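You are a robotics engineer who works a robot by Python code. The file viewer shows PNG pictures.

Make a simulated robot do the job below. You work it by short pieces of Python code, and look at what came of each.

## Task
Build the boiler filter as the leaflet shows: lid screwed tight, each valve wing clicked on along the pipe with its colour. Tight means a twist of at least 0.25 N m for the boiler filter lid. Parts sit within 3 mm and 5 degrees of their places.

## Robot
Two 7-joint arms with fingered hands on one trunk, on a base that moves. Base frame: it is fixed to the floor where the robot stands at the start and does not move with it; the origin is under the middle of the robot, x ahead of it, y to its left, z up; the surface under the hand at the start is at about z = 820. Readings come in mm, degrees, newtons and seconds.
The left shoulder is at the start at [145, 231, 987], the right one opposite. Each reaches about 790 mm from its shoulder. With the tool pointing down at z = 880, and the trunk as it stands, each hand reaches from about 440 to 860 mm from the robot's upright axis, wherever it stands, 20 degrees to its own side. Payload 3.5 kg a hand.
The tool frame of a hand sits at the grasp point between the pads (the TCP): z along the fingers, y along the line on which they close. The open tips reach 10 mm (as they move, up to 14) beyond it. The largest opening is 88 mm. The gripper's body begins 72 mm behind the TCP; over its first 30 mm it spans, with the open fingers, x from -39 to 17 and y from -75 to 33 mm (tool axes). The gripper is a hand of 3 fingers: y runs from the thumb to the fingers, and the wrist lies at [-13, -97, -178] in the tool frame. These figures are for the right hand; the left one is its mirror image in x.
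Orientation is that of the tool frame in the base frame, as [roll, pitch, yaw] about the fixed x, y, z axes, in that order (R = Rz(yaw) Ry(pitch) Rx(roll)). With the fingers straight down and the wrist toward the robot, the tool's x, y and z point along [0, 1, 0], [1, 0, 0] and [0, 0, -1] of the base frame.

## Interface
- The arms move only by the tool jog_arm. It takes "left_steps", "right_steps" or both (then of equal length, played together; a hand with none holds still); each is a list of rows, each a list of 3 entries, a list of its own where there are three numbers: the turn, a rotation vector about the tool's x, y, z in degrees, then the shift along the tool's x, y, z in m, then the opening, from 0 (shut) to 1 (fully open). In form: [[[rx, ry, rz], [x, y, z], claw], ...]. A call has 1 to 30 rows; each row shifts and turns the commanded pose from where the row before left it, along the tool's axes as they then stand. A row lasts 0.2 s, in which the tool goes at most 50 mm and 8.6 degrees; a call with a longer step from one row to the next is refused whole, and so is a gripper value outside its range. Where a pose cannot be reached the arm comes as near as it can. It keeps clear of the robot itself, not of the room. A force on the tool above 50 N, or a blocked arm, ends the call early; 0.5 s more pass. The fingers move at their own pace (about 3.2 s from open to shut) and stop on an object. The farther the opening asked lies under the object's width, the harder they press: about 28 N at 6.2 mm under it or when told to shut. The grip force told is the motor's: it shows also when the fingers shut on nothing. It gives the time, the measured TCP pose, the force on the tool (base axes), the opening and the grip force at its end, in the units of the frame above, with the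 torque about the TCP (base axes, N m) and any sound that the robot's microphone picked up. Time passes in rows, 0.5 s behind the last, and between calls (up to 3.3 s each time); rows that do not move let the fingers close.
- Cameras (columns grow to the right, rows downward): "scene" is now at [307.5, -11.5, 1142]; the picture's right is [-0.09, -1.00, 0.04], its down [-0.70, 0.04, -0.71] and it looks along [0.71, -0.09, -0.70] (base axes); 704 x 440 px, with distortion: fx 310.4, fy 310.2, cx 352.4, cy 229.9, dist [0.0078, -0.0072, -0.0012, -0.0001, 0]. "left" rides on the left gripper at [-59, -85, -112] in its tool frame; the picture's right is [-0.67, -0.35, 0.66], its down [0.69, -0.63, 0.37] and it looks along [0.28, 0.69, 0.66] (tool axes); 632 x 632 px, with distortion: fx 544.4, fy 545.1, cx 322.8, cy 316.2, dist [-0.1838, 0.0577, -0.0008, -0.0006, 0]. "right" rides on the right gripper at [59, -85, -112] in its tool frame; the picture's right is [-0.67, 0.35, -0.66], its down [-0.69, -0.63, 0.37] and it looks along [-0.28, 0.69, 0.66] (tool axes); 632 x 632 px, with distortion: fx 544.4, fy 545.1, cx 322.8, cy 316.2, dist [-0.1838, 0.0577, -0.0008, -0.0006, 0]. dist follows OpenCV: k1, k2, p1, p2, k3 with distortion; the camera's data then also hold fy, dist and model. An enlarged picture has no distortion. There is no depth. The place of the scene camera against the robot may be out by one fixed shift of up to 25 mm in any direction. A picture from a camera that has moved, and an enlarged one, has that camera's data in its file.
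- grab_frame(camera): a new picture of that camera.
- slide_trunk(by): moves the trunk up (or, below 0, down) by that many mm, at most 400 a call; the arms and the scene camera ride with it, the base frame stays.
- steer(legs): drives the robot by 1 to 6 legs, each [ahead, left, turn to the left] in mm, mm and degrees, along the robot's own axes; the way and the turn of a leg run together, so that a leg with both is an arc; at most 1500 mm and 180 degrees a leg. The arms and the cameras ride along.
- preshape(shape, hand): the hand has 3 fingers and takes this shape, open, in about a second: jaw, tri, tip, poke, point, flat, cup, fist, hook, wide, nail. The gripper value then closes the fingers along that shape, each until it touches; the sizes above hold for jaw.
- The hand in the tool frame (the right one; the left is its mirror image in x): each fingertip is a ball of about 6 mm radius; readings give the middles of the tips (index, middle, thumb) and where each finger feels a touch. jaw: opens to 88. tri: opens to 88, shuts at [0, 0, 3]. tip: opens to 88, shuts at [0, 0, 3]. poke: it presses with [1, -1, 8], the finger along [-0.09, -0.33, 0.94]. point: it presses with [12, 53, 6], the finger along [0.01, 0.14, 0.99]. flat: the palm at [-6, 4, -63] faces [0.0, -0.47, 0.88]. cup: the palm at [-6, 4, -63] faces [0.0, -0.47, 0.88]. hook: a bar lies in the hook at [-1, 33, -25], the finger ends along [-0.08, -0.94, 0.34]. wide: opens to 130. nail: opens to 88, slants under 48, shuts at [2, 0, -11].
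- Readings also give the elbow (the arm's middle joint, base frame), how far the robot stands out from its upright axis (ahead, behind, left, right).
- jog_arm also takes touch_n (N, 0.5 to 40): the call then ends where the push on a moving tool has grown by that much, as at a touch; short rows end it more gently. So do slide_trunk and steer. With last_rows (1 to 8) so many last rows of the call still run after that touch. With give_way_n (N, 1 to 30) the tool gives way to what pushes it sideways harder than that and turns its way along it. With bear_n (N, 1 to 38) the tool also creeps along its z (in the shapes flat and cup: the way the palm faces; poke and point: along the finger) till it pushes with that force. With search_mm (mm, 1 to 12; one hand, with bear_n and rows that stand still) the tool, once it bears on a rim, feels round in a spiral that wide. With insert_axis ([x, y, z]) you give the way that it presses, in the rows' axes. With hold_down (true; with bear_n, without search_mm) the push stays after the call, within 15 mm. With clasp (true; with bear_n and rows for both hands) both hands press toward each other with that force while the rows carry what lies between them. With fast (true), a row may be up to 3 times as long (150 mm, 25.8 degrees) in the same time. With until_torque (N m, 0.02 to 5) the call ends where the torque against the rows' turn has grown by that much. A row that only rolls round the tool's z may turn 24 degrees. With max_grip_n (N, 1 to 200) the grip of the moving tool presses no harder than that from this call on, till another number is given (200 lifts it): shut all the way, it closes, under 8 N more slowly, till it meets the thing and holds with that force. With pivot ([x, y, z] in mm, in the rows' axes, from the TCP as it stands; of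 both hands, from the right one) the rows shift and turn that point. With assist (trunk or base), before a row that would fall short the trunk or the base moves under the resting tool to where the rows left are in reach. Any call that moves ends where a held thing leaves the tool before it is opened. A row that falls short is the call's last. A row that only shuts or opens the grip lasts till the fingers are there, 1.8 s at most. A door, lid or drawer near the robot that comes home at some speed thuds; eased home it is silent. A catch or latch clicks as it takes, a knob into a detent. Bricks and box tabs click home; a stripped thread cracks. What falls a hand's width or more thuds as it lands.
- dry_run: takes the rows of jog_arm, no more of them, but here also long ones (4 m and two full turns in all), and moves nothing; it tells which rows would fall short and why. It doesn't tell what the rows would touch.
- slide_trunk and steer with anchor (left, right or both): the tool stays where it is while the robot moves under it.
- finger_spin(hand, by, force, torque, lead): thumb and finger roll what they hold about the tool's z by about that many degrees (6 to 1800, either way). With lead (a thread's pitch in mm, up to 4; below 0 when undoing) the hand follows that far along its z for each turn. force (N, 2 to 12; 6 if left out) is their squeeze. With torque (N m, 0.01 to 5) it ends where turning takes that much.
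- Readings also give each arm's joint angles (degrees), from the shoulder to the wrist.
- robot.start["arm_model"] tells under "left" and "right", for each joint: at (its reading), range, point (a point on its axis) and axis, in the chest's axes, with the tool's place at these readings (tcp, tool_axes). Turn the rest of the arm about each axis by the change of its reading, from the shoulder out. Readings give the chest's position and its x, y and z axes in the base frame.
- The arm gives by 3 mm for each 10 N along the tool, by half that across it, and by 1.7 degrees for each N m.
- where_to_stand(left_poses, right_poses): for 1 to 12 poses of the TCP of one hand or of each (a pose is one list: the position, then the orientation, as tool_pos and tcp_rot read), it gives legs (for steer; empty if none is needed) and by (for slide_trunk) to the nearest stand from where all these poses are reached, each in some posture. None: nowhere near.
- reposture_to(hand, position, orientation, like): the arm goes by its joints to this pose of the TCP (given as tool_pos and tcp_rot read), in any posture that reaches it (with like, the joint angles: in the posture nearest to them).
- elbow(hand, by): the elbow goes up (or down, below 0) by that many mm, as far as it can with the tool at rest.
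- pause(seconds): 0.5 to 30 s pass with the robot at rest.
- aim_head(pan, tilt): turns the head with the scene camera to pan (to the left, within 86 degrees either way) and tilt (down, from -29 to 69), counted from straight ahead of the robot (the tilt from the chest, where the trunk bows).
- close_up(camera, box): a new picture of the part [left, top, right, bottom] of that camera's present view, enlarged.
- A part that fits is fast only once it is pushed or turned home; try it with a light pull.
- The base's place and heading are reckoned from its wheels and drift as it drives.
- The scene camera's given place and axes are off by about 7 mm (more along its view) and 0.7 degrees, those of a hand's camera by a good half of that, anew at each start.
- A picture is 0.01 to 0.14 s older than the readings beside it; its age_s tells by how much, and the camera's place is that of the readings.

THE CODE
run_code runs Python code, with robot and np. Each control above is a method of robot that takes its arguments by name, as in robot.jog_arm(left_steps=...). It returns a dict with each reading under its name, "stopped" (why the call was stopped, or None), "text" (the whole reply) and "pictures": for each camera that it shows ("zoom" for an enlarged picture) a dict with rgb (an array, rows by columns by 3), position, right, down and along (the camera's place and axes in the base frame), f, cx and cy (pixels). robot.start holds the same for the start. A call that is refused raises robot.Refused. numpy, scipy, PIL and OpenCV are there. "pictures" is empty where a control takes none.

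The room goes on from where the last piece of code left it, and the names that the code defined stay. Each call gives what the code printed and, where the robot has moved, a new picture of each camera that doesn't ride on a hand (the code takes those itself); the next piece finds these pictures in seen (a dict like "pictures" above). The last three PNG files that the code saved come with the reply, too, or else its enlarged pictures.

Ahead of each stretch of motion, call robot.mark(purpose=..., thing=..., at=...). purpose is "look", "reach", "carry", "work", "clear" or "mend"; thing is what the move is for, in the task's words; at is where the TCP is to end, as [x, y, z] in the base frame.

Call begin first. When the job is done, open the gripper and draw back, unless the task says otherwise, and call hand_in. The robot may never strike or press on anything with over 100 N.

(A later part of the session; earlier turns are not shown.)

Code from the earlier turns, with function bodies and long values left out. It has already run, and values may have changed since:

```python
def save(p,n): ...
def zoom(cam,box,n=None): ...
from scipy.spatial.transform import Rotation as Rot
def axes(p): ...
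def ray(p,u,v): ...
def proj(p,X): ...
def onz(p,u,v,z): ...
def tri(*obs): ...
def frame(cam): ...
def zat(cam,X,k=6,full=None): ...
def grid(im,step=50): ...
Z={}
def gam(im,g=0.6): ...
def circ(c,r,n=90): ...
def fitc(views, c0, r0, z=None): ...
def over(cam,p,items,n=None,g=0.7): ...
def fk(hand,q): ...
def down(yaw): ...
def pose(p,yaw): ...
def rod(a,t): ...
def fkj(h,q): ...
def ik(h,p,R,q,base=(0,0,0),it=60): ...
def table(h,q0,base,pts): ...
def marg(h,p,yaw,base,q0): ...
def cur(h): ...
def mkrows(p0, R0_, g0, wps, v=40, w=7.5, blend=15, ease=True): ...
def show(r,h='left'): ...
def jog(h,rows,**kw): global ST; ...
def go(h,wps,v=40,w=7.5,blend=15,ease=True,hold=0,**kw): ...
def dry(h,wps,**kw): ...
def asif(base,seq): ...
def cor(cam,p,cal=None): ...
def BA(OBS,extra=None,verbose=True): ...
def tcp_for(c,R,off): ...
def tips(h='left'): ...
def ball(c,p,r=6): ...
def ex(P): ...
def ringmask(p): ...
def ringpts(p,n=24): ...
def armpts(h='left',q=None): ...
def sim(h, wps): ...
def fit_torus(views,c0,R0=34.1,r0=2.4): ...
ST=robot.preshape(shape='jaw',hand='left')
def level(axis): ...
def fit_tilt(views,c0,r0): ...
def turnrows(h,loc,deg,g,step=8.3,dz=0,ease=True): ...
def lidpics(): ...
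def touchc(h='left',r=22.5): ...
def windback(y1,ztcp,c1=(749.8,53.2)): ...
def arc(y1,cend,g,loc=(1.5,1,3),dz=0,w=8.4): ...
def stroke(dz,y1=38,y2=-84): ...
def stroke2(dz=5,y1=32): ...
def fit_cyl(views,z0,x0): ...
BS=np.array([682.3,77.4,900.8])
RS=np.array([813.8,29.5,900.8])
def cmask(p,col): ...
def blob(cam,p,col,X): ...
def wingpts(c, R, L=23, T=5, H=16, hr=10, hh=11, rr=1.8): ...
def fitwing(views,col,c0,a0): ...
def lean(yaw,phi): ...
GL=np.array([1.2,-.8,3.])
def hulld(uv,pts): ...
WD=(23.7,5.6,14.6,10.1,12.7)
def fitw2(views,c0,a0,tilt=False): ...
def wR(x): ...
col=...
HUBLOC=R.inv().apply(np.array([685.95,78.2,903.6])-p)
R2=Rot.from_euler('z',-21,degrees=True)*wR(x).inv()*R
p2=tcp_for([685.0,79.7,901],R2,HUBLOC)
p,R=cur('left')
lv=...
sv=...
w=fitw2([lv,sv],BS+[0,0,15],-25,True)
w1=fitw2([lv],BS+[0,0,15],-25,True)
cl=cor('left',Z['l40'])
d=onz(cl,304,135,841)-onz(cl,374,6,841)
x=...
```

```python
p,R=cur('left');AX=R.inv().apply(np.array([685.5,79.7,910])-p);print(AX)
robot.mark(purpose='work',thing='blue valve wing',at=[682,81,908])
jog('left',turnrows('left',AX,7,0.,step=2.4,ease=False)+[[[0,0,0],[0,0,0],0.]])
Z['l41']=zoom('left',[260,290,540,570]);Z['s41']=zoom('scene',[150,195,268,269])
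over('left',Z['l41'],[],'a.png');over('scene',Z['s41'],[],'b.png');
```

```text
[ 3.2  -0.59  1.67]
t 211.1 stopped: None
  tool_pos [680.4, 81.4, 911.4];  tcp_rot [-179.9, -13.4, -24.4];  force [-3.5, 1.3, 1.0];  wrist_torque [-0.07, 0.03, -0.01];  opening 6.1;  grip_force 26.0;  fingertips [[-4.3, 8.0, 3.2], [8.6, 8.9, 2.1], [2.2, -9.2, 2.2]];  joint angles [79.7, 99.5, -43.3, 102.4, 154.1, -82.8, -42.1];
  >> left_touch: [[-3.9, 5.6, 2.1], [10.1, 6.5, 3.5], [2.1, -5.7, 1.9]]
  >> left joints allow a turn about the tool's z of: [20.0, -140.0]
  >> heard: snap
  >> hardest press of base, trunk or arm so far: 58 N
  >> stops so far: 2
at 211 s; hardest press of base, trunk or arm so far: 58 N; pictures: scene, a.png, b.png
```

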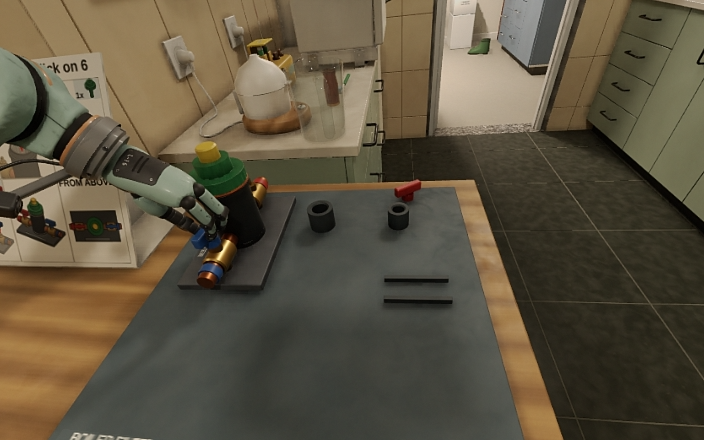

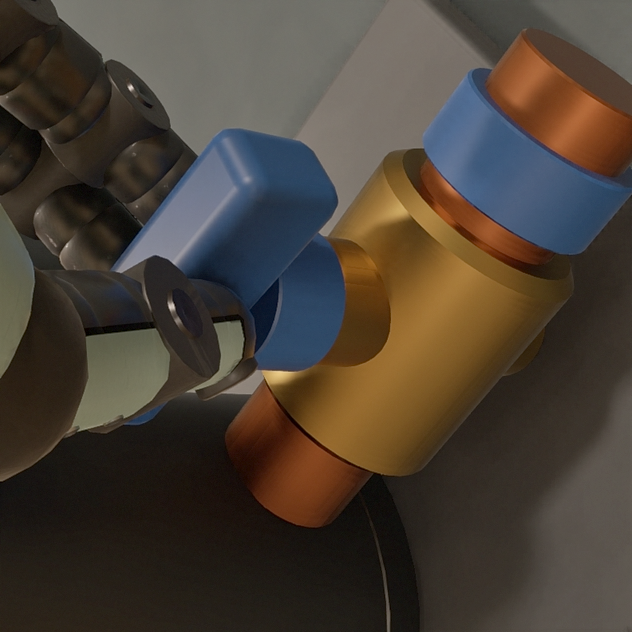

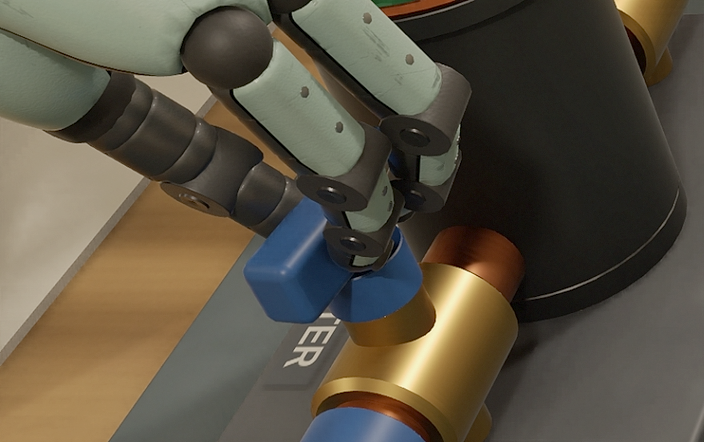

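```python
lv=('left',Z['l41'],[(113,267),(165,198),(217,133),(232,128),(302,141),(338,198),(300,255),(262,297),(150,419),(130,423)],[(320,236),(338,260),(345,295),(329,347),(293,371)])
sv=('scene',Z['s41'],[(296,206),(245,269),(255,294),(273,320),(310,323),(332,299)],[(355,322),(393,313),(422,280),(411,250),(332,313)])
w=fitw2([lv,sv],BS+[0,0,15],-25,True);print(w);w1=fitw2([lv],BS+[0,0,15],-25,True);print(w1)
cl=cor('left',Z['l41']);d=onz(cl,295,138,841)-onz(cl,385,1,841);print('plate dir',np.degrees(np.arctan2(d[1],d[0])))
```

```text
(array([684.62,  79.55, 916.34, -26.17,  -0.46,  -0.17]), 0.29)
(array([683.76,  82.66, 919.09, -27.3 ,  -1.65,   0.68]), 0.22)
plate dir -19.236720243395478
at 211 s; hardest press of base, trunk or arm so far: 58 N; pictures: none, as the robot has not moved
```

```python
p,R=cur('left');AX=R.inv().apply(np.array([684.6,79.6,910])-p);print(AX)
rows=turnrows('left',AX,8,0.,step=1.35,ease=False)
d=R.inv().apply([-.5,.2,0])/1000;rows[0][1]=(np.array(rows[0][1])+d).tolist()
jog('left',rows+[[[0,0,0],[0,0,0],0.]]*2,until_torque=0.15)
Z['l42']=zoom('left',[260,290,540,570]);Z['s42']=zoom('scene',[150,195,268,269])
over('left',Z['l42'],[],'a.png');over('scene',Z['s42'],[],'b.png');
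```

```text
[ 4.12 -0.09  2.42]
t 213.6 stopped: stopped in row 8 (left hand): the torque grew by the amount asked; the commanded pose is now the measured one
  tool_pos [682.0, 80.0, 910.4];  tcp_rot [-180.0, -13.2, -16.7];  force [0.7, 0.0, 2.4];  wrist_torque [0.01, -0.04, -0.12];  opening 6.5;  grip_force 25.9;  fingertips [[-5.1, 7.4, 1.8], [11.0, 10.2, 2.7], [3.1, -9.6, 2.4]];  joint angles [79.2, 101.6, -43.4, 105.8, 149.1, -76.8, -35.8];
  >> left_mean force: [-2.12, -0.66, 1.01]
  >> left_touch: [[-4.5, 4.6, 1.6], [11.0, 7.0, 4.7], [1.7, -7.3, 2.2]]
  >> right_mean force: [0.02, 0.03, -0.18]
  >> left joints allow a turn about the tool's z of: [30.0, -130.0]
  >> hardest press of base, trunk or arm so far: 58 N
  >> stops so far: 2
  >> stopped in row 8 (left hand): the torque grew by the amount asked; the commanded pose is now the measured one
at 214 s; hardest press of base, trunk or arm so far: 58 N; pictures: scene, a.png, b.png
```

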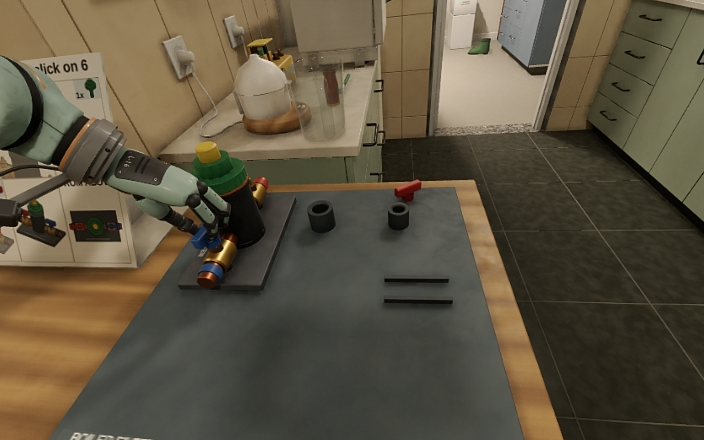

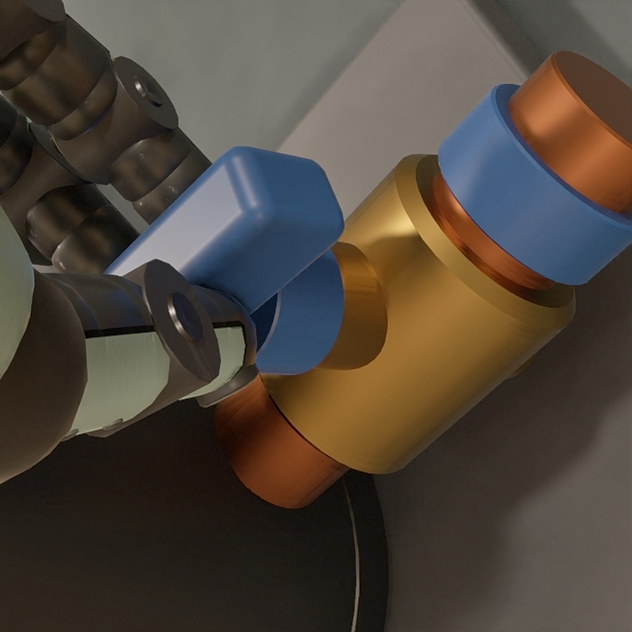

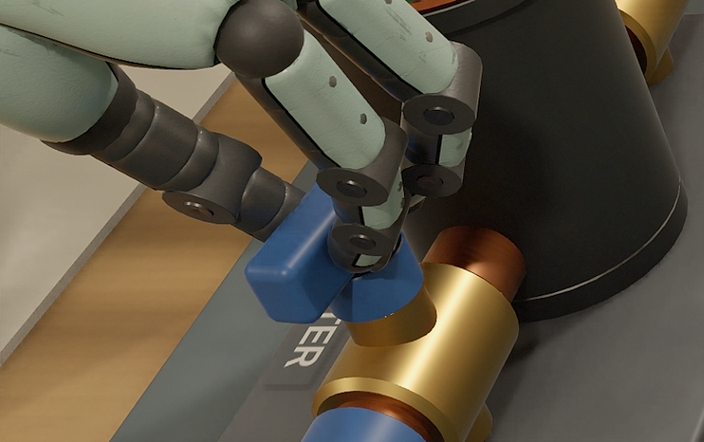

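```python
p,R=cur('left');AX=R.inv().apply(np.array([684.6,79.6,910])-p);print(AX)
robot.mark(purpose='mend',thing='blue valve wing',at=[682,81,918])
rows=turnrows('left',AX,-11,0.,step=3.7,ease=False)
R2=Rot.from_euler('z',-11,degrees=True)*R
up=(R2.inv().apply([0,0,1.])/1000).tolist()
jog('left',rows+[[[0,0,0],up,0.]]*6+[[[0,0,0],[0,0,0],0.]]*2,touch_n=15)
Z['l43']=zoom('left',[260,290,540,570]);Z['s43']=zoom('scene',[165,185,335,295])
over('left',Z['l43'],[],'a.png');over('scene',Z['s43'],[],'b.png');
```

```text
[ 2.45 -0.36  0.98]
t 216.2 stopped: None
  tool_pos [683.0, 81.0, 912.6];  tcp_rot [180.0, -13.1, -27.3];  force [2.2, -3.1, -8.7];  wrist_torque [0.01, 0.02, -0.05];  opening 5.1;  grip_force 25.5;  fingertips [[-6.1, 8.7, 3.7], [9.7, 9.1, 3.4], [-1.2, -9.3, 1.6]];  joint angles [79.9, 98.2, -42.4, 100.8, 156.3, -86.5, -43.2];
  >> left_mean force: [2.76, -2.21, -6.86]
  >> left_touch: [[-6.3, 6.3, 3.2], [10.4, 5.9, 3.2], [0.1, -6.1, 1.8]]
  >> right_mean force: [-0.09, 0.16, 0.18]
  >> left joints allow a turn about the tool's z of: [20.0, -140.0]
  >> hardest press of base, trunk or arm so far: 58 N
  >> stops so far: 2
at 216 s; hardest press of base, trunk or arm so far: 58 N; pictures: scene, a.png, b.png
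```

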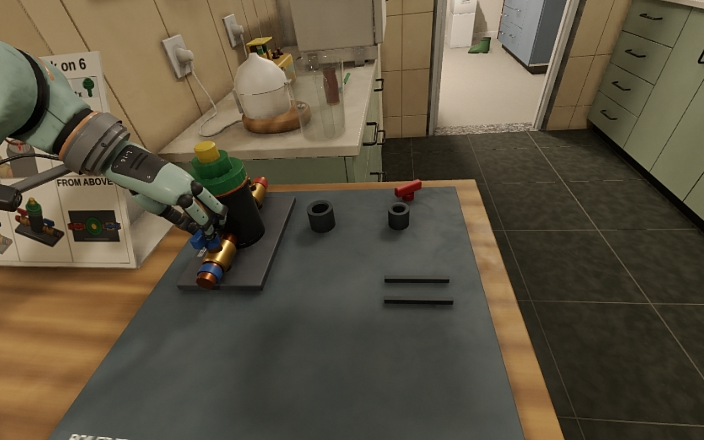

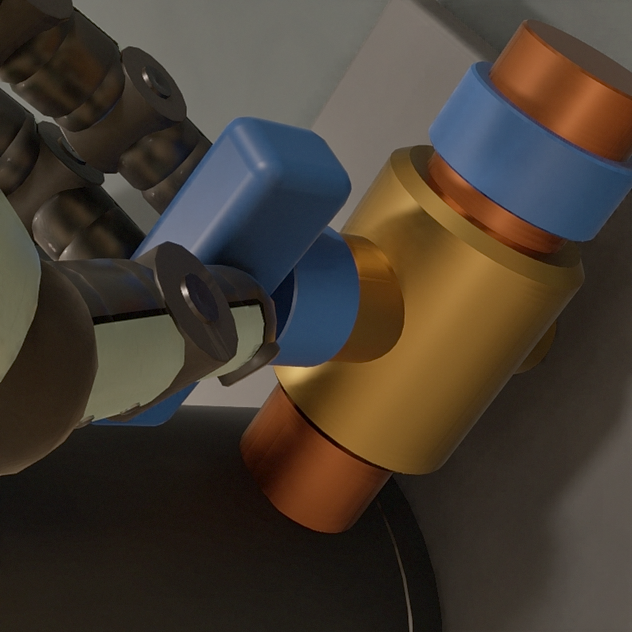

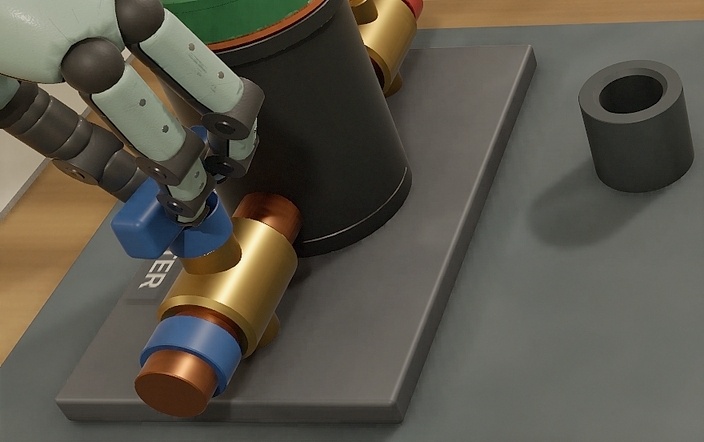

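```python
p,R=cur('left');up=(R.inv().apply([.1,-.1,1.])/1000).tolist()
jog('left',[[[0,0,0],up,0.]]*5+[[[0,0,0],[0,0,0],0.]]*2,touch_n=14)
Z['l44']=zoom('left',[260,290,540,570]);Z['s44']=zoom('scene',[165,185,335,295])
over('left',Z['l44'],[],'a.png');over('scene',Z['s44'],[],'b.png');
```

```text
t 218.2 stopped: None
  tool_pos [682.1, 83.0, 922.1];  tcp_rot [-180.0, -13.2, -27.3];  force [-0.2, 0.7, 0.3];  wrist_torque [0.0, -0.05, 0.02];  opening 5.4;  grip_force 25.9;  fingertips [[-3.6, 10.3, 2.7], [9.3, 6.6, 1.9], [-4.6, -10.0, 2.0]];  joint angles [80.9, 97.9, -42.2, 100.1, 157.0, -88.0, -42.0];
  >> left_mean force: [0.54, -0.24, 0.17]
  >> left_touch: [[-4.0, 7.6, 2.7], [7.9, 2.5, 2.4], [-3.8, -5.7, 2.0]]
  >> right_mean force: [0.14, -0.01, 0.01]
  >> left joints allow a turn about the tool's z of: [20.0, -140.0]
  >> heard: pop
  >> hardest press of base, trunk or arm so far: 58 N
  >> stops so far: 2
at 218 s; hardest press of base, trunk or arm so far: 58 N; pictures: scene, a.png, b.png
```

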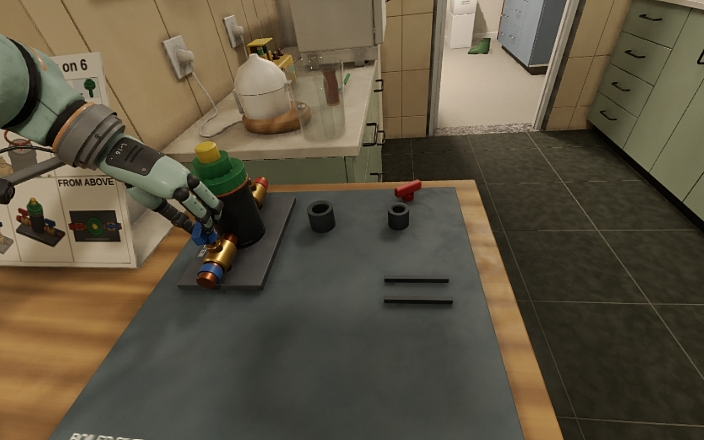

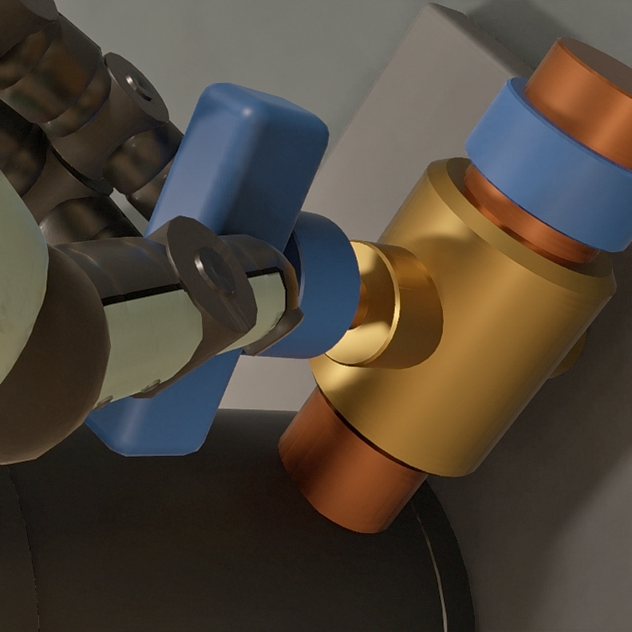

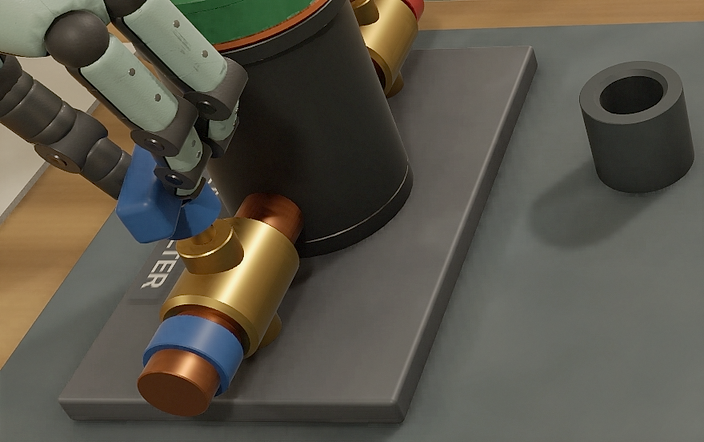

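```python
p,R=cur('left');up=(R.inv().apply([0,0,1.])/1000).tolist()
jog('left',[[[0,0,0],up,0.]]*5+[[[0,0,0],[0,0,0],0.]]*4,max_grip_n=9)
Z['l45']=zoom('left',[260,290,540,570]);Z['s45']=zoom('scene',[150,195,268,269])
over('left',Z['l45'],[],'a.png');over('scene',Z['s45'],[],'b.png');
```

```text
t 220.1 stopped: None
  tool_pos [681.2, 81.9, 926.1];  tcp_rot [-180.0, -13.2, -27.3];  force [-0.3, -0.4, -0.8];  wrist_torque [0.02, 0.05, 0.0];  opening 7.7;  grip_force 9.1;  fingertips [[-4.7, 8.4, 2.5], [9.1, 10.3, 2.5], [1.2, -11.3, 3.1]];  joint angles [81.6, 97.9, -42.0, 99.9, 157.3, -88.8, -41.2];
  >> left_mean force: [-0.26, -0.14, -0.12]
  >> left_touch: [[-5.9, 5.2, 2.6], [10.0, 5.4, 3.5], [0.6, -5.5, 3.6]]
  >> right_mean force: [0.02, -0.05, -0.1]
  >> left joints allow a turn about the tool's z of: [20.0, -140.0]
  >> hardest press of base, trunk or arm so far: 58 N
  >> stops so far: 2
at 220 s; hardest press of base, trunk or arm so far: 58 N; pictures: scene, a.png, b.png
```

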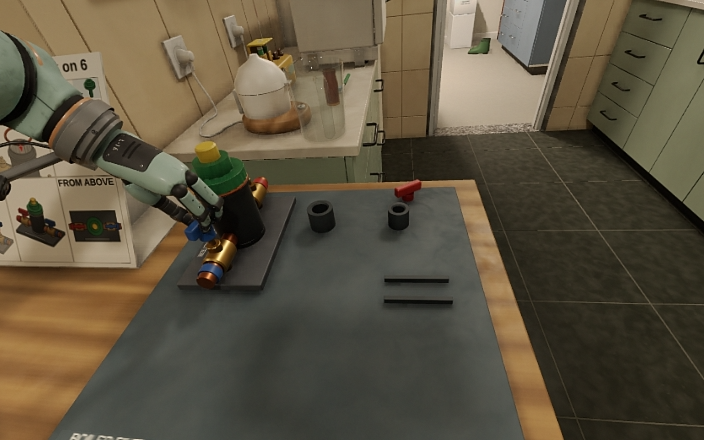

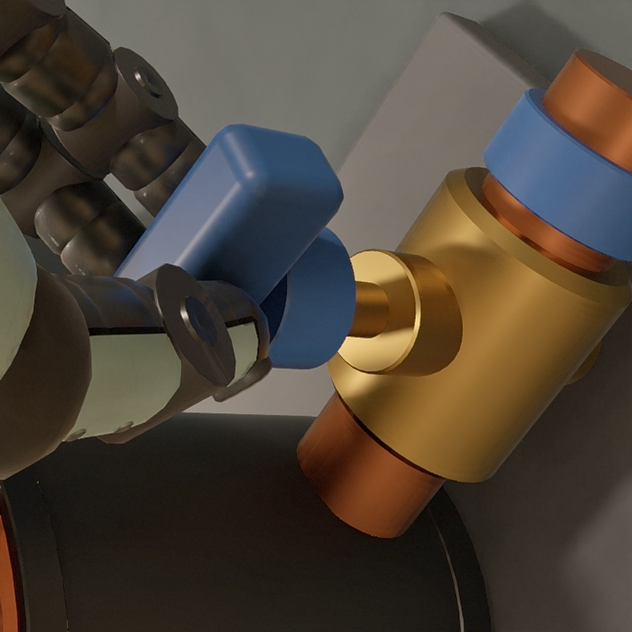

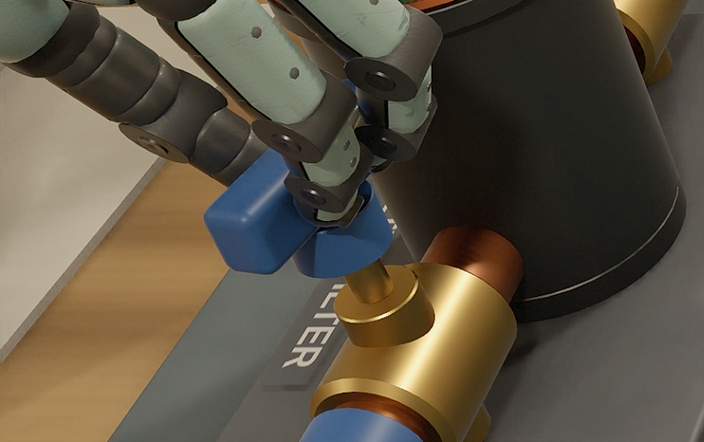

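```python
lv=('left',Z['l45'],[(117,274),(168,202),(222,129),(238,124),(306,136),(343,196),(305,250),(265,296)],[(330,230),(348,255),(356,293),(340,345),(303,369)])
sv=('scene',Z['s45'],[(264,151),(204,216),(215,243),(232,269),(270,274),(292,254)],[(320,278),(360,269),(392,236),(383,208),(298,267)])
w=fitw2([lv,sv],BS+[0,0,30],-25,True);print(w);w1=fitw2([lv],BS+[0,0,30],-25,True);print(w1)
CSC=[(335,305),(365,322),(405,307),(420,284),(400,265)]
col=fitc([('left',Z['l45'],[(355,257),(378,250),(407,271),(421,314),(408,354),(374,373),(345,360)]),('scene',Z['s45'],CSC)],BS-[0,0,12],10);print('collar',col)
cl=cor('left',Z['l45']);d=onz(cl,340,168,841)-onz(cl,438,17,841);print('plate dir',np.degrees(np.arctan2(d[1],d[0])))
for x in (w[0],w1[0]): print('hub bottom',x[:3]+wR(x).apply([0,0,-27.3]))
```

```text
(array([684.27,  80.58, 930.47, -26.73,  -1.67,   2.49]), 0.4)
(array([683.34,  82.06, 931.84, -28.56,  -0.93,   2.29]), 0.09)
collar (array([684.54,  79.64, 887.34,   8.98]), 2.41)
plate dir -20.22708308178019
hub bottom [683.08  79.79 903.21]
hub bottom [682.24  81.61 904.56]
at 220 s; hardest press of base, trunk or arm so far: 58 N; pictures: none, as the robot has not moved
```

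```python
p,R=cur('left');x=w[0].copy();x[3:6]=[-27.3,-1.4,2.4]
HUBLOC=R.inv().apply(np.array([683.0,79.9,903.3])-p);print(HUBLOC)
R2=Rot.from_euler('z',-20,degrees=True)*wR(x).inv()*R;p2=tcp_for([684.5,79.65,901.5],R2,HUBLOC)
robot.mark(purpose='mend',thing='blue valve wing',at=[float(p2[0]),float(p2[1]),910])
go('left',[(p2,R2,None),(p2-[0,0,6.5],R2,None)],v=1.6,w=2,blend=0,ease=False,touch_n=3,hold=2);print(ST['left_elbow'])
p,R=cur('left');print(p+R.apply(HUBLOC))
Z['l46']=zoom('left',[260,290,540,570]);Z['s46']=zoom('scene',[150,195,268,269])
over('left',Z['l46'],[],'a.png');over('scene',Z['s46'],[],'b.png');
```

```text
[-2.76  0.95 22.77]
t 222.3 stopped: None
  tool_pos [680.7, 78.9, 917.7];  tcp_rot [-177.5, -14.4, -20.7];  force [-0.7, -0.6, 0.7];  wrist_torque [-0.01, -0.02, -0.01];  opening 7.6;  grip_force 9.5;  fingertips [[-4.7, 8.4, 2.5], [8.9, 8.4, 2.8], [0.0, -10.6, 2.7]];  joint angles [80.8, 99.9, -42.1, 104.9, 149.0, -81.7, -35.4];
  >> left_mean force: [0.59, -0.15, -0.24]
  >> left_touch: [[-4.7, 5.4, 2.5], [8.5, 5.4, 3.6], [-0.1, -5.2, 3.1]]
  >> right_mean force: [-0.29, -0.34, -0.01]
  >> left joints allow a turn about the tool's z of: [30.0, -130.0]
  >> hardest press of base, trunk or arm so far: 58 N
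  >> stops so far: 2
[507.1, 401.7, 1041.9]
[683.52  77.88 894.94]
at 222 s; hardest press of base, trunk or arm so far: 58 N; pictures: scene, a.png, b.png
```

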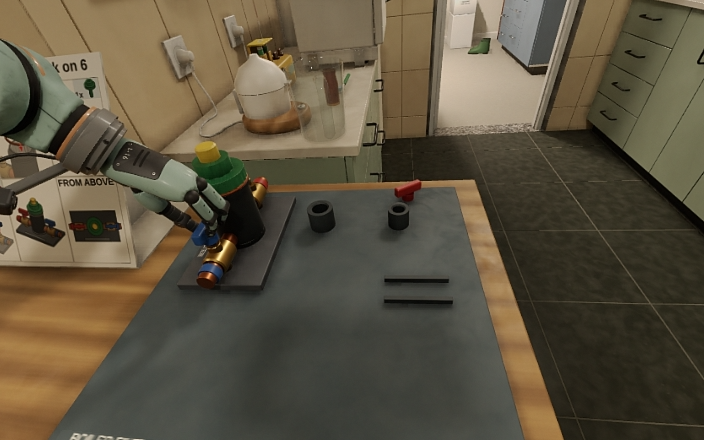

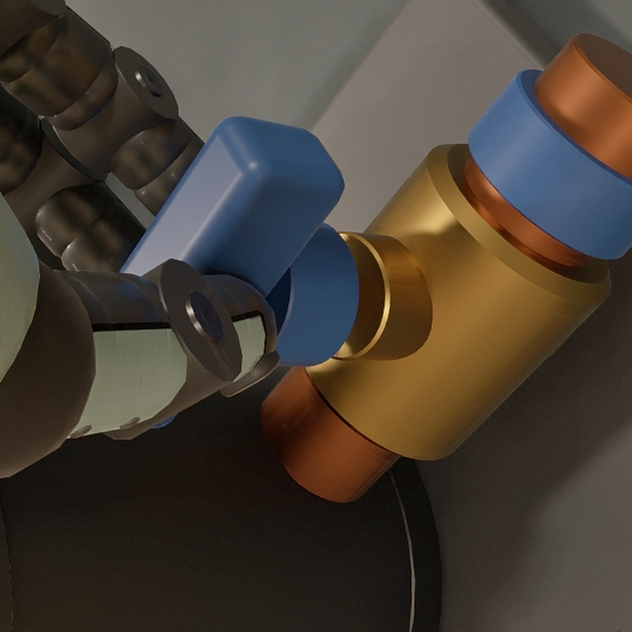

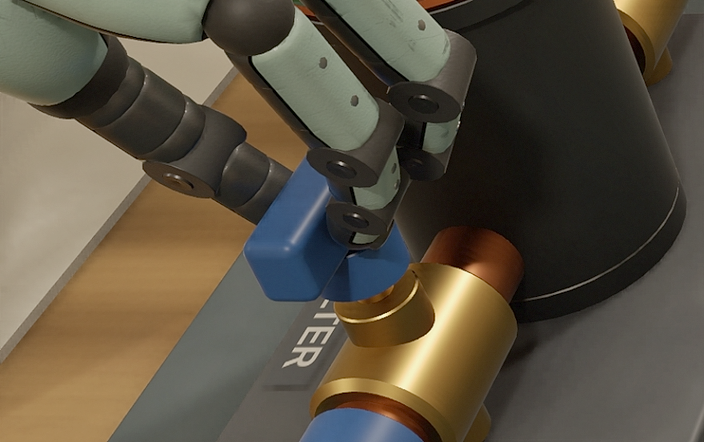

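```python
lv=('left',Z['l46'],[(121,270),(170,195),(220,122),(236,116),(305,129),(344,186),(306,240),(268,294),(165,426)],[(330,226),(350,251),(358,290),(342,342),(305,366)])
sv=('scene',Z['s46'],[(299,166),(244,247),(254,274),(271,299),(311,300),(332,276)],[(345,302),(382,291),(410,258),(400,232),(322,293)])
w=fitw2([lv,sv],BS+[0,0,22],-20,True);print(w);w1=fitw2([lv],BS+[0,0,22],-20,True);print(w1)
cl=cor('left',Z['l46']);d=onz(cl,311,129,841)-onz(cl,409,1,841);pd=np.degrees(np.arctan2(d[1],d[0]));print('plate dir',pd)
for x in (w[0],w1[0]): print('hub bottom',x[:3]+wR(x).apply([0,0,-27.3]))
```

```text
(array([683.33,  78.19, 923.53, -18.47,   1.61,  -0.62]), 0.22)
(array([682.32,  81.6 , 926.55, -18.56,  -1.11,   0.25]), 0.09)
plate dir -20.733398458889504
hub bottom [683.63  78.95 896.25]
hub bottom [682.21  81.07 899.26]
at 222 s; hardest press of base, trunk or arm so far: 58 N; pictures: none, as the robot has not moved
```

```python
p,R=cur('left');R2=Rot.from_euler('z',-1.5,degrees=True)*R
robot.mark(purpose='work',thing='blue valve wing',at=[681,79,909])
go('left',[(p+[.2,.5,-3],R2,None),(p+[.2,.5,-11],R2,None)],v=1.3,w=1,blend=0,ease=False,touch_n=8,hold=2)
Z['l47']=zoom('left',[260,290,540,570]);Z['s47']=zoom('scene',[150,195,268,269])
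over('left',Z['l47'],[],'a.png');over('scene',Z['s47'],[],'b.png');
```

```text
t 225.0 stopped: stopped in row 11 (left hand): the force on the tool changed by as much as was asked; the commanded pose now lies on the row's line, as far along as the tool got
  tool_pos [681.9, 79.1, 910.5];  tcp_rot [-177.7, -14.3, -22.1];  force [0.1, -0.2, 3.3];  wrist_torque [0.0, 0.04, 0.0];  opening 7.9;  grip_force 9.1;  fingertips [[-4.7, 8.4, 2.5], [8.9, 8.4, 2.8], [0.0, -10.6, 2.7]];  joint angles [79.6, 99.6, -42.1, 104.6, 149.5, -81.5, -37.8];
  >> left_mean force: [1.98, 0.29, 8.0]
  >> left_touch: [[-5.9, 4.9, 3.0], [9.3, 4.3, 2.9], [0.1, -6.8, 3.0]]
  >> right_mean force: [-0.38, -0.37, -0.22]
  >> left joints allow a turn about the tool's z of: [30.0, -140.0]
  >> heard: snap
  >> hardest press of base, trunk or arm so far: 58 N
  >> stops so far: 2
  >> stopped in row 11 (left hand): the force on the tool changed by as much as was asked; the commanded pose now lies on the row's line, as far along as the tool got
at 225 s; hardest press of base, trunk or arm so far: 58 N; pictures: scene, a.png, b.png
```

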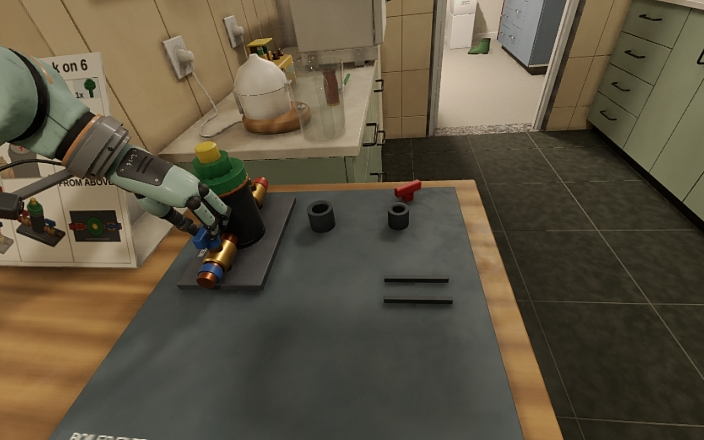

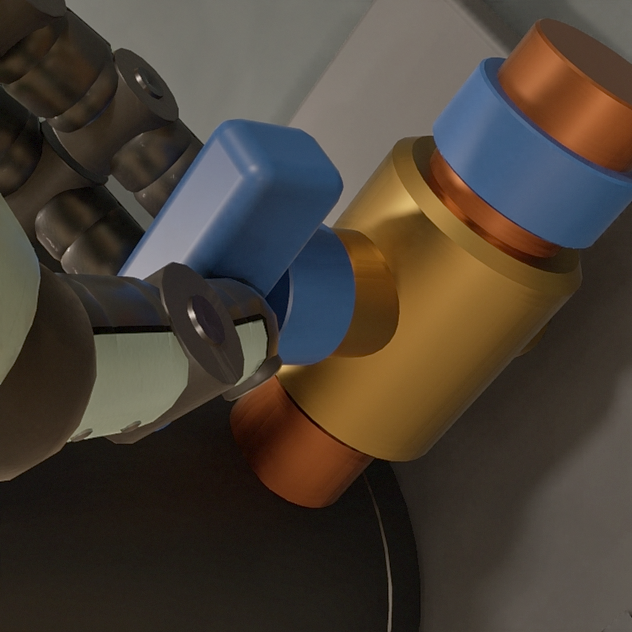

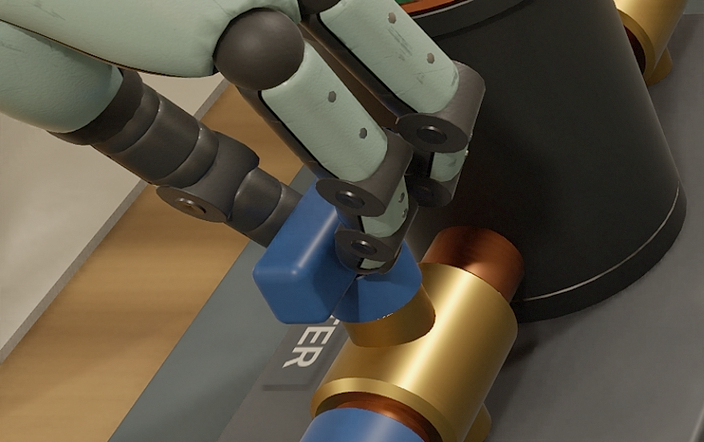

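```python
lv=('left',Z['l47'],[(118,274),(168,199),(218,125),(234,120),(304,131),(343,187),(305,241),(266,296)],[(327,227),(347,252),(355,290),(339,341),(302,365)])
sv=('scene',Z['s47'],[(305,196),(253,273),(263,298),(280,322),(319,324),(340,300)],[(354,323),(392,313),(421,280),(410,252),(332,315)])
w=fitw2([lv,sv],BS+[0,0,15],-20,True);print(w);w1=fitw2([lv],BS+[0,0,15],-20,True);print(w1)
cl=cor('left',Z['l47']);d=onz(cl,290,125,841)-onz(cl,377,1,841);pd=np.degrees(np.arctan2(d[1],d[0]));print('plate dir',pd)
p,R=cur('left');up=(R.inv().apply([0,0,.9])/1000).tolist()
jog('left',[[[0,0,0],up,0.]]*4+[[[0,0,0],[0,0,0],0.]]*2)
```

```text
(array([683.66,  79.65, 916.58, -19.21,  -1.39,   0.11]), 0.33)
(array([682.48,  83.25, 919.69, -19.91,  -3.61,   1.15]), 0.1)
plate dir -19.97699423095063
t 226.2 stopped: None
  tool_pos [681.9, 80.2, 911.5];  tcp_rot [-177.7, -14.3, -22.1];  force [0.8, 1.1, -4.0];  wrist_torque [0.01, -0.02, -0.03];  opening 7.2;  grip_force 8.8;  fingertips [[-6.3, 9.8, 3.4], [10.0, 8.9, 4.0], [-1.5, -10.6, 3.3]];  joint angles [79.8, 99.6, -41.9, 104.5, 149.7, -81.9, -37.5];
  >> left_mean force: [-0.11, 0.59, -3.21]
  >> left_touch: [[-5.7, 6.2, 3.0], [9.6, 5.5, 2.6], [-1.4, -6.1, 2.7]]
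  >> right_mean force: [0.3, 0.17, 0.13]
  >> left joints allow a turn about the tool's z of: [30.0, -140.0]
  >> hardest press of base, trunk or arm so far: 58 N
  >> stops so far: 2
at 226 s; hardest press of base, trunk or arm so far: 58 N; pictures: scene
```

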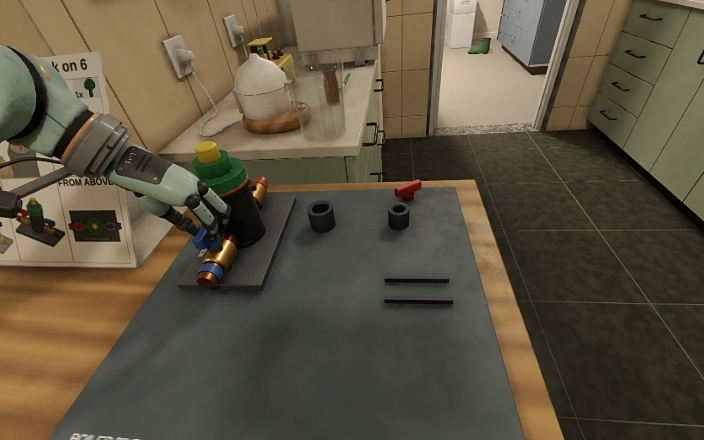

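```python
RW=np.array([753.9,-220.9,858.2])
for phi in(0,4,8):
  for name,p_,yaw,q0 in [('rw',RW,11.6,[120,22,-85,39,102,-110,126]),('rw hi',RW+[0,0,50],11.6,[120,22,-85,39,102,-110,126]),('r70',RS+[0,0,35],70,[130,52,-102,53,141,-143,160]),('r70lo',RS+[0,0,10],70,[130,52,-102,53,141,-143,160]),('r76lo',RS+[0,0,10],76,[130,52,-102,53,141,-143,160])]:
        q,e,m=ik('left',p_,lean(yaw,phi).as_matrix(),q0,ST['robot x, y, heading'],25);a=armpts('left',q);print(name,phi,q.round(),'err %.1f m %.0f'%(e,m),'elb',a[3].round(),'wr',a[5].round())
phi=4;Rw=lean(11.6,phi);pw=tcp_for(RW+[0,0,18],Rw,GL);p,R=cur('left')
wps=[(p+[-8,2,26],R,0.28),([650,10,950],lean(-65,12),0.33),(pw+[-20,25,45],lean(5,5),0.36),(pw,Rw,0.36)]
more=[(pw-[0,0,25],Rw),(pw+[0,10,30],Rw),([790,-90,940],lean(40,phi)),(RS+[0,-25,38],lean(68,phi)),(RS+[0,0,35],lean(70,phi)),(RS+[0,0,10],lean(70,phi))]
sim('left',wps+more);print(dry('left',[(w[0],w[1]) for w in wps]+more))
```

```text
rw 0 [ 119.   28.  -81.   50.   98. -108.  121.] err 0.0 m 48 elb [ 555.   38. 1026.] wr [ 658. -230. 1037.]
rw hi 0 [ 123.   27.  -79.   45.  101. -112.  118.] err 0.0 m 43 elb [ 547.   32. 1049.] wr [ 658. -230. 1087.]
r70 0 [ 137.   50. -121.   53.  145. -128.  162.] err 0.0 m 10 elb [ 564.  141. 1120.] wr [ 771.  -59. 1114.]
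r70lo 0 [ 135.   50. -121.   56.  143. -125.  163.] err 0.0 m 9 elb [ 569.  144. 1112.] wr [ 771.  -59. 1089.]
r76lo 0 [ 135.   47. -125.   50.  149. -127.  166.] err 0.0 m 6 elb [ 567.  129. 1108.] wr [ 780.  -63. 1089.]
rw 4 [ 119.   24.  -81.   42.   99. -110.  117.] err 0.0 m 40 elb [ 544.   20. 1023.] wr [ 661. -242. 1037.]
rw hi 4 [ 124.   23.  -80.   37.  102. -114.  114.] err 0.0 m 35 elb [ 534.   12. 1047.] wr [ 661. -242. 1087.]
r70 4 [ 134.   47. -119.   46.  149. -134.  160.] err 0.0 m 12 elb [ 567.  126. 1108.] wr [ 782.  -63. 1114.]
r70lo 4 [ 133.   48. -119.   49.  146. -130.  161.] err 0.0 m 11 elb [ 571.  131. 1101.] wr [ 782.  -63. 1089.]
r76lo 4 [ 132.   44. -122.   43.  153. -134.  165.] err 0.0 m 7 elb [ 570.  116. 1094.] wr [ 792.  -66. 1089.]
rw 8 [ 120.   19.  -81.   33.   99. -112.  112.] err 0.0 m 31 elb [ 528.   -1. 1020.] wr [ 663. -254. 1037.]
rw hi 8 [ 125.   17.  -80.   25.  101. -115.  107.] err 0.0 m 23 elb [ 512.  -14. 1042.] wr [ 663. -254. 1087.]
r70 8 [ 132.   43. -117.   37.  153. -141.  159.] err 0.0 m 11 elb [ 568.  109. 1093.] wr [ 794.  -67. 1114.]
r70lo 8 [ 130.   44. -117.   41.  150. -137.  159.] err 0.0 m 13 elb [ 572.  115. 1087.] wr [ 794.  -67. 1089.]
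r76lo 8 [ 128.   41. -118.   33.  156. -143.  164.] err 0.0 m 8 elb [ 571.   98. 1075.] wr [ 804.  -69. 1089.]
   [674.  82. 938.] q [ 83.  99. -41. 104. 152. -86. -33.] err 0.0 margin 12 elbow [ 513.  398. 1042.]
   [650.  10. 950.] q [ 99.  90. -49. 120. 114. -86.  43.] err 0.0 margin 17 elbow [ 543.  358. 1048.]
   [ 735. -197.  924.] q [ 124.   34.  -78.   58.  105. -118.  118.] err 0.0 margin 26 elbow [ 561.   63. 1061.]
   [ 755. -222.  879.] q [ 121.   23.  -80.   40.   99. -112.  115.] err 0.0 margin 38 elbow [ 539.   15. 1032.]
   [ 755. -222.  854.] q [ 119.   23.  -81.   42.   98. -110.  116.] err 0.0 margin 38 elbow [ 543.   18. 1020.]
   [ 755. -212.  909.] q [ 123.   26.  -79.   42.  102. -116.  116.] err 0.0 margin 40 elbow [ 542.   25. 1048.]
   [790. -90. 940.] q [ 125.   39.  -85.   48.  122. -137.  146.] err 0.0 margin 26 elbow [ 568.   87. 1073.]
   [814.   4. 939.] q [ 127.   44.  -98.   40.  142. -149.  168.] err 0.0 margin 4 elbow [ 574.  110. 1079.]
   [814.  30. 936.] q [ 127.   49.  -99.   46.  144. -149.  172.] err 0.0 margin 0 elbow [ 578.  137. 1085.]
   [814.  30. 911.] q [ 125.   50.  -98.   49.  141. -146.  172.] err 0.0 margin 0 elbow [ 583.  143. 1074.]
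every row is in reach
left fingertips at the last pose, as now bent (base frame): [[823.0, 37.0, 910.0], [807.0, 41.0, 911.0], [811.0, 19.0, 910.0]]
at 226 s; hardest press of base, trunk or arm so far: 58 N; pictures: scene
```

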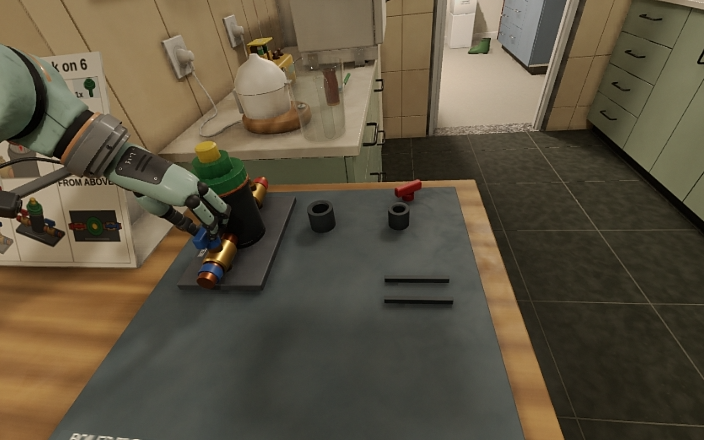

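```python
robot.mark(purpose='clear',thing='blue valve wing',at=[674,82,938])
jog('left',[[[0,0,0],[0,0,0],0.28]])
rows=mkrows(*cur('left'),0.28,wps,v=28,w=7.8,blend=8);t=robot.dry_run(left_steps=rows)['text'];assert 'every row' in t,t
robot.mark(purpose='reach',thing='red valve wing',at=[float(pw[0]),float(pw[1]),float(pw[2]-25)])
jog('left',rows);print(ST['left_elbow'])
Z['l48']=zoom('left',[280,310,560,590]);Z['s48']=zoom('scene',[349,155,467,229]);Z['r48']=zoom('right',[0,15,116,131])
W=wingpts(RW,Rot.from_euler('z',-78.4,degrees=True),*WD);W=np.r_[W[:-60:24],W[-60::2]]
over('left',Z['l48'],[W],'a.png');over('scene',Z['s48'],[W],'b.png');over('right',Z['r48'],[W],'c.png');
```

```text
t 227.9 stopped: None
  tool_pos [681.5, 79.8, 912.0];  tcp_rot [-177.7, -14.3, -22.1];  force [1.0, 0.1, 0.2];  wrist_torque [0.0, 0.0, 0.01];  opening 25.3;  grip_force 0.1;  fingertips [[-5.0, 18.6, 2.8], [9.8, 18.1, 2.5], [-0.3, -18.9, 2.3]];  joint angles [79.8, 99.5, -41.9, 104.5, 149.6, -81.9, -37.4];
  >> left_mean force: [0.56, 0.3, -0.41]
  >> right_mean force: [-0.12, -0.12, 0.08]
  >> left joints allow a turn about the tool's z of: [30.0, -140.0]
  >> hardest press of base, trunk or arm so far: 58 N
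  >> stops so far: 2
t 233.1 stopped: None
  tool_pos [756.7, -222.1, 879.8];  tcp_rot [179.8, -4.3, 101.6];  force [0.3, 0.0, -0.2];  wrist_torque [0.03, -0.01, 0.0];  opening 31.5;  grip_force 0.0;  fingertips [[-6.0, 20.8, 3.3], [8.8, 22.2, 3.0], [-0.4, -22.2, 2.0]];  joint angles [120.7, 25.4, -78.7, 43.7, 99.4, -114.0, 117.5];
  >> left joints allow a turn about the tool's z of: [100.0, -10.0]
  >> hardest press of base, trunk or arm so far: 58 N
  >> stops so far: 2
[543.8, 23.5, 1033.9]
at 233 s; hardest press of base, trunk or arm so far: 58 N; pictures: scene, a.png, b.png, c.png
```

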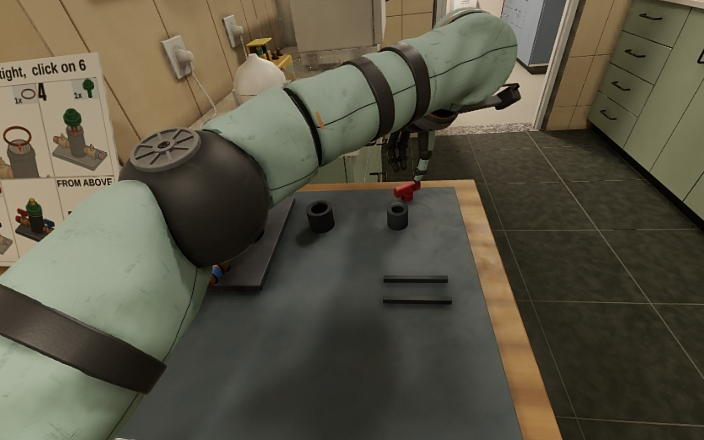

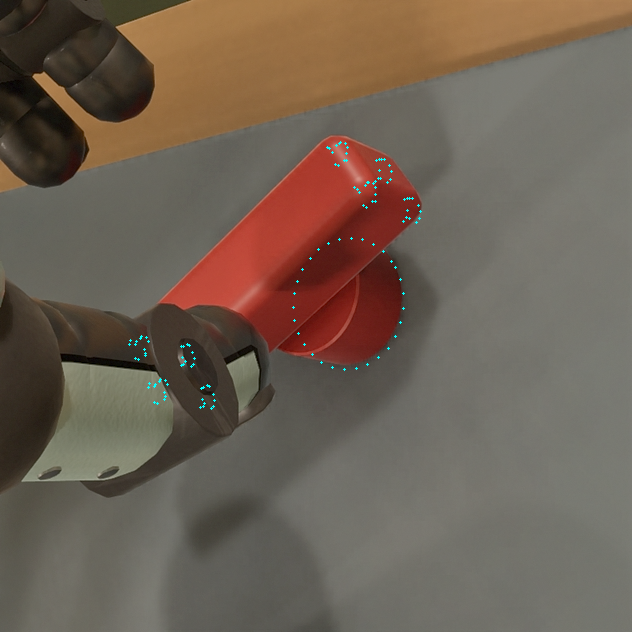

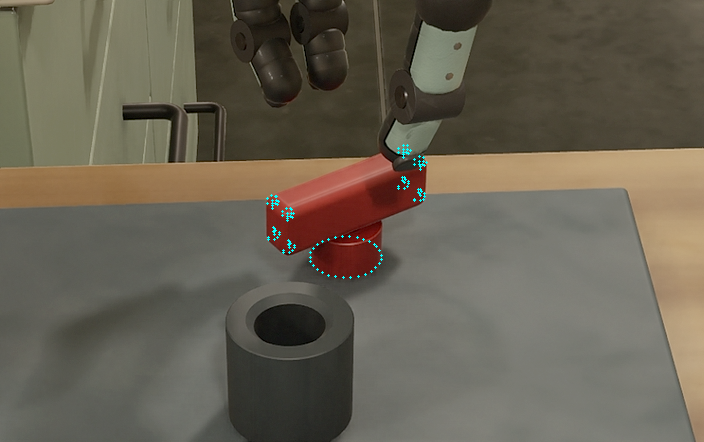

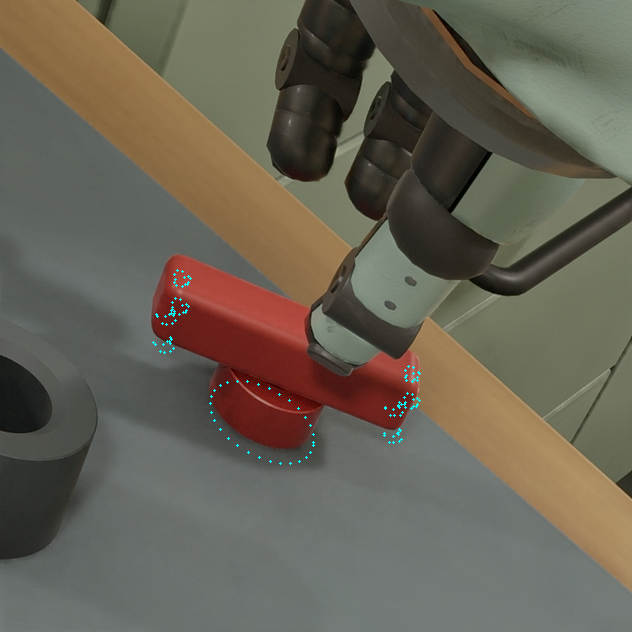

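```python
lv=('left',Z['l48'],[(160,300),(240,222),(326,139),(345,137),(392,160),(421,203),(415,221),(340,290),(272,350)],[(400,275),(403,305),(380,355),(340,370),(310,356)])
sv=('scene',Z['s48'],[(272,194),(330,173),(266,205),(268,238),(287,254),(340,235),(400,212),(426,197),(426,170)],[(315,268),(345,278),(378,266)])
w=fitw2([lv,sv],RW,-78.4);print(w,fitw2([lv],RW,-78.4))
c=w[0][:3];assert np.linalg.norm(c-RW)<4
Rw=lean(w[0][3]+90,4);pw=tcp_for([c[0],c[1],851.5],Rw,[1.5,-.5,3])
go('left',[(pw+[0,0,10],Rw,0.3),(pw,Rw,0.24)],v=6,blend=3,touch_n=5)
if not ST['stopped']: jog('left',[[[0,0,0],[0,0,0],0.]]*2,max_grip_n=9)
Z['l49']=zoom('left',[240,290,520,570],'a.png');Z['s49']=zoom('scene',[349,155,467,229],'b.png')
```

```text
(array([ 754.46, -221.12,  857.67,  -78.72,    0.01,    0.03]), 0.34) (array([ 753.28, -222.28,  860.64,  -78.89,   -0.01,    0.01]), 0.23)
t 235.0 stopped: None
  tool_pos [752.8, -223.2, 853.8];  tcp_rot [-179.9, -3.9, 101.2];  force [0.5, -0.2, 0.3];  wrist_torque [-0.02, 0.01, 0.01];  opening 19.9;  grip_force 0.0;  fingertips [[-5.2, 14.8, 3.4], [8.5, 16.5, 2.0], [0.1, -15.7, 2.2]];  joint angles [118.3, 26.1, -79.1, 47.1, 97.9, -112.3, 119.4];
  >> left joints allow a turn about the tool's z of: [110.0, -10.0]
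  >> hardest press of base, trunk or arm so far: 58 N
  >> stops so far: 2
t 236.7 stopped: None
  tool_pos [752.8, -223.2, 853.9];  tcp_rot [-179.9, -3.9, 101.2];  force [-0.6, 0.6, 0.1];  wrist_torque [0.02, 0.01, 0.01];  opening 9.2;  grip_force 9.2;  fingertips [[-5.3, 8.9, 2.9], [8.8, 9.3, 3.6], [0.2, -10.9, 2.8]];  joint angles [118.3, 26.1, -79.1, 47.1, 97.9, -112.3, 119.4];
  >> left_mean force: [0.04, -0.12, 0.32]
  >> left_touch: [[-5.0, 4.8, 4.0], [10.2, 5.6, 2.6], [0.1, -7.1, 2.5]]
  >> right_mean force: [-0.18, 0.23, -0.16]
  >> left joints allow a turn about the tool's z of: [110.0, -10.0]
  >> hardest press of base, trunk or arm so far: 58 N
  >> stops so far: 2
at 237 s; hardest press of base, trunk or arm so far: 58 N; pictures: scene, a.png, b.png
```

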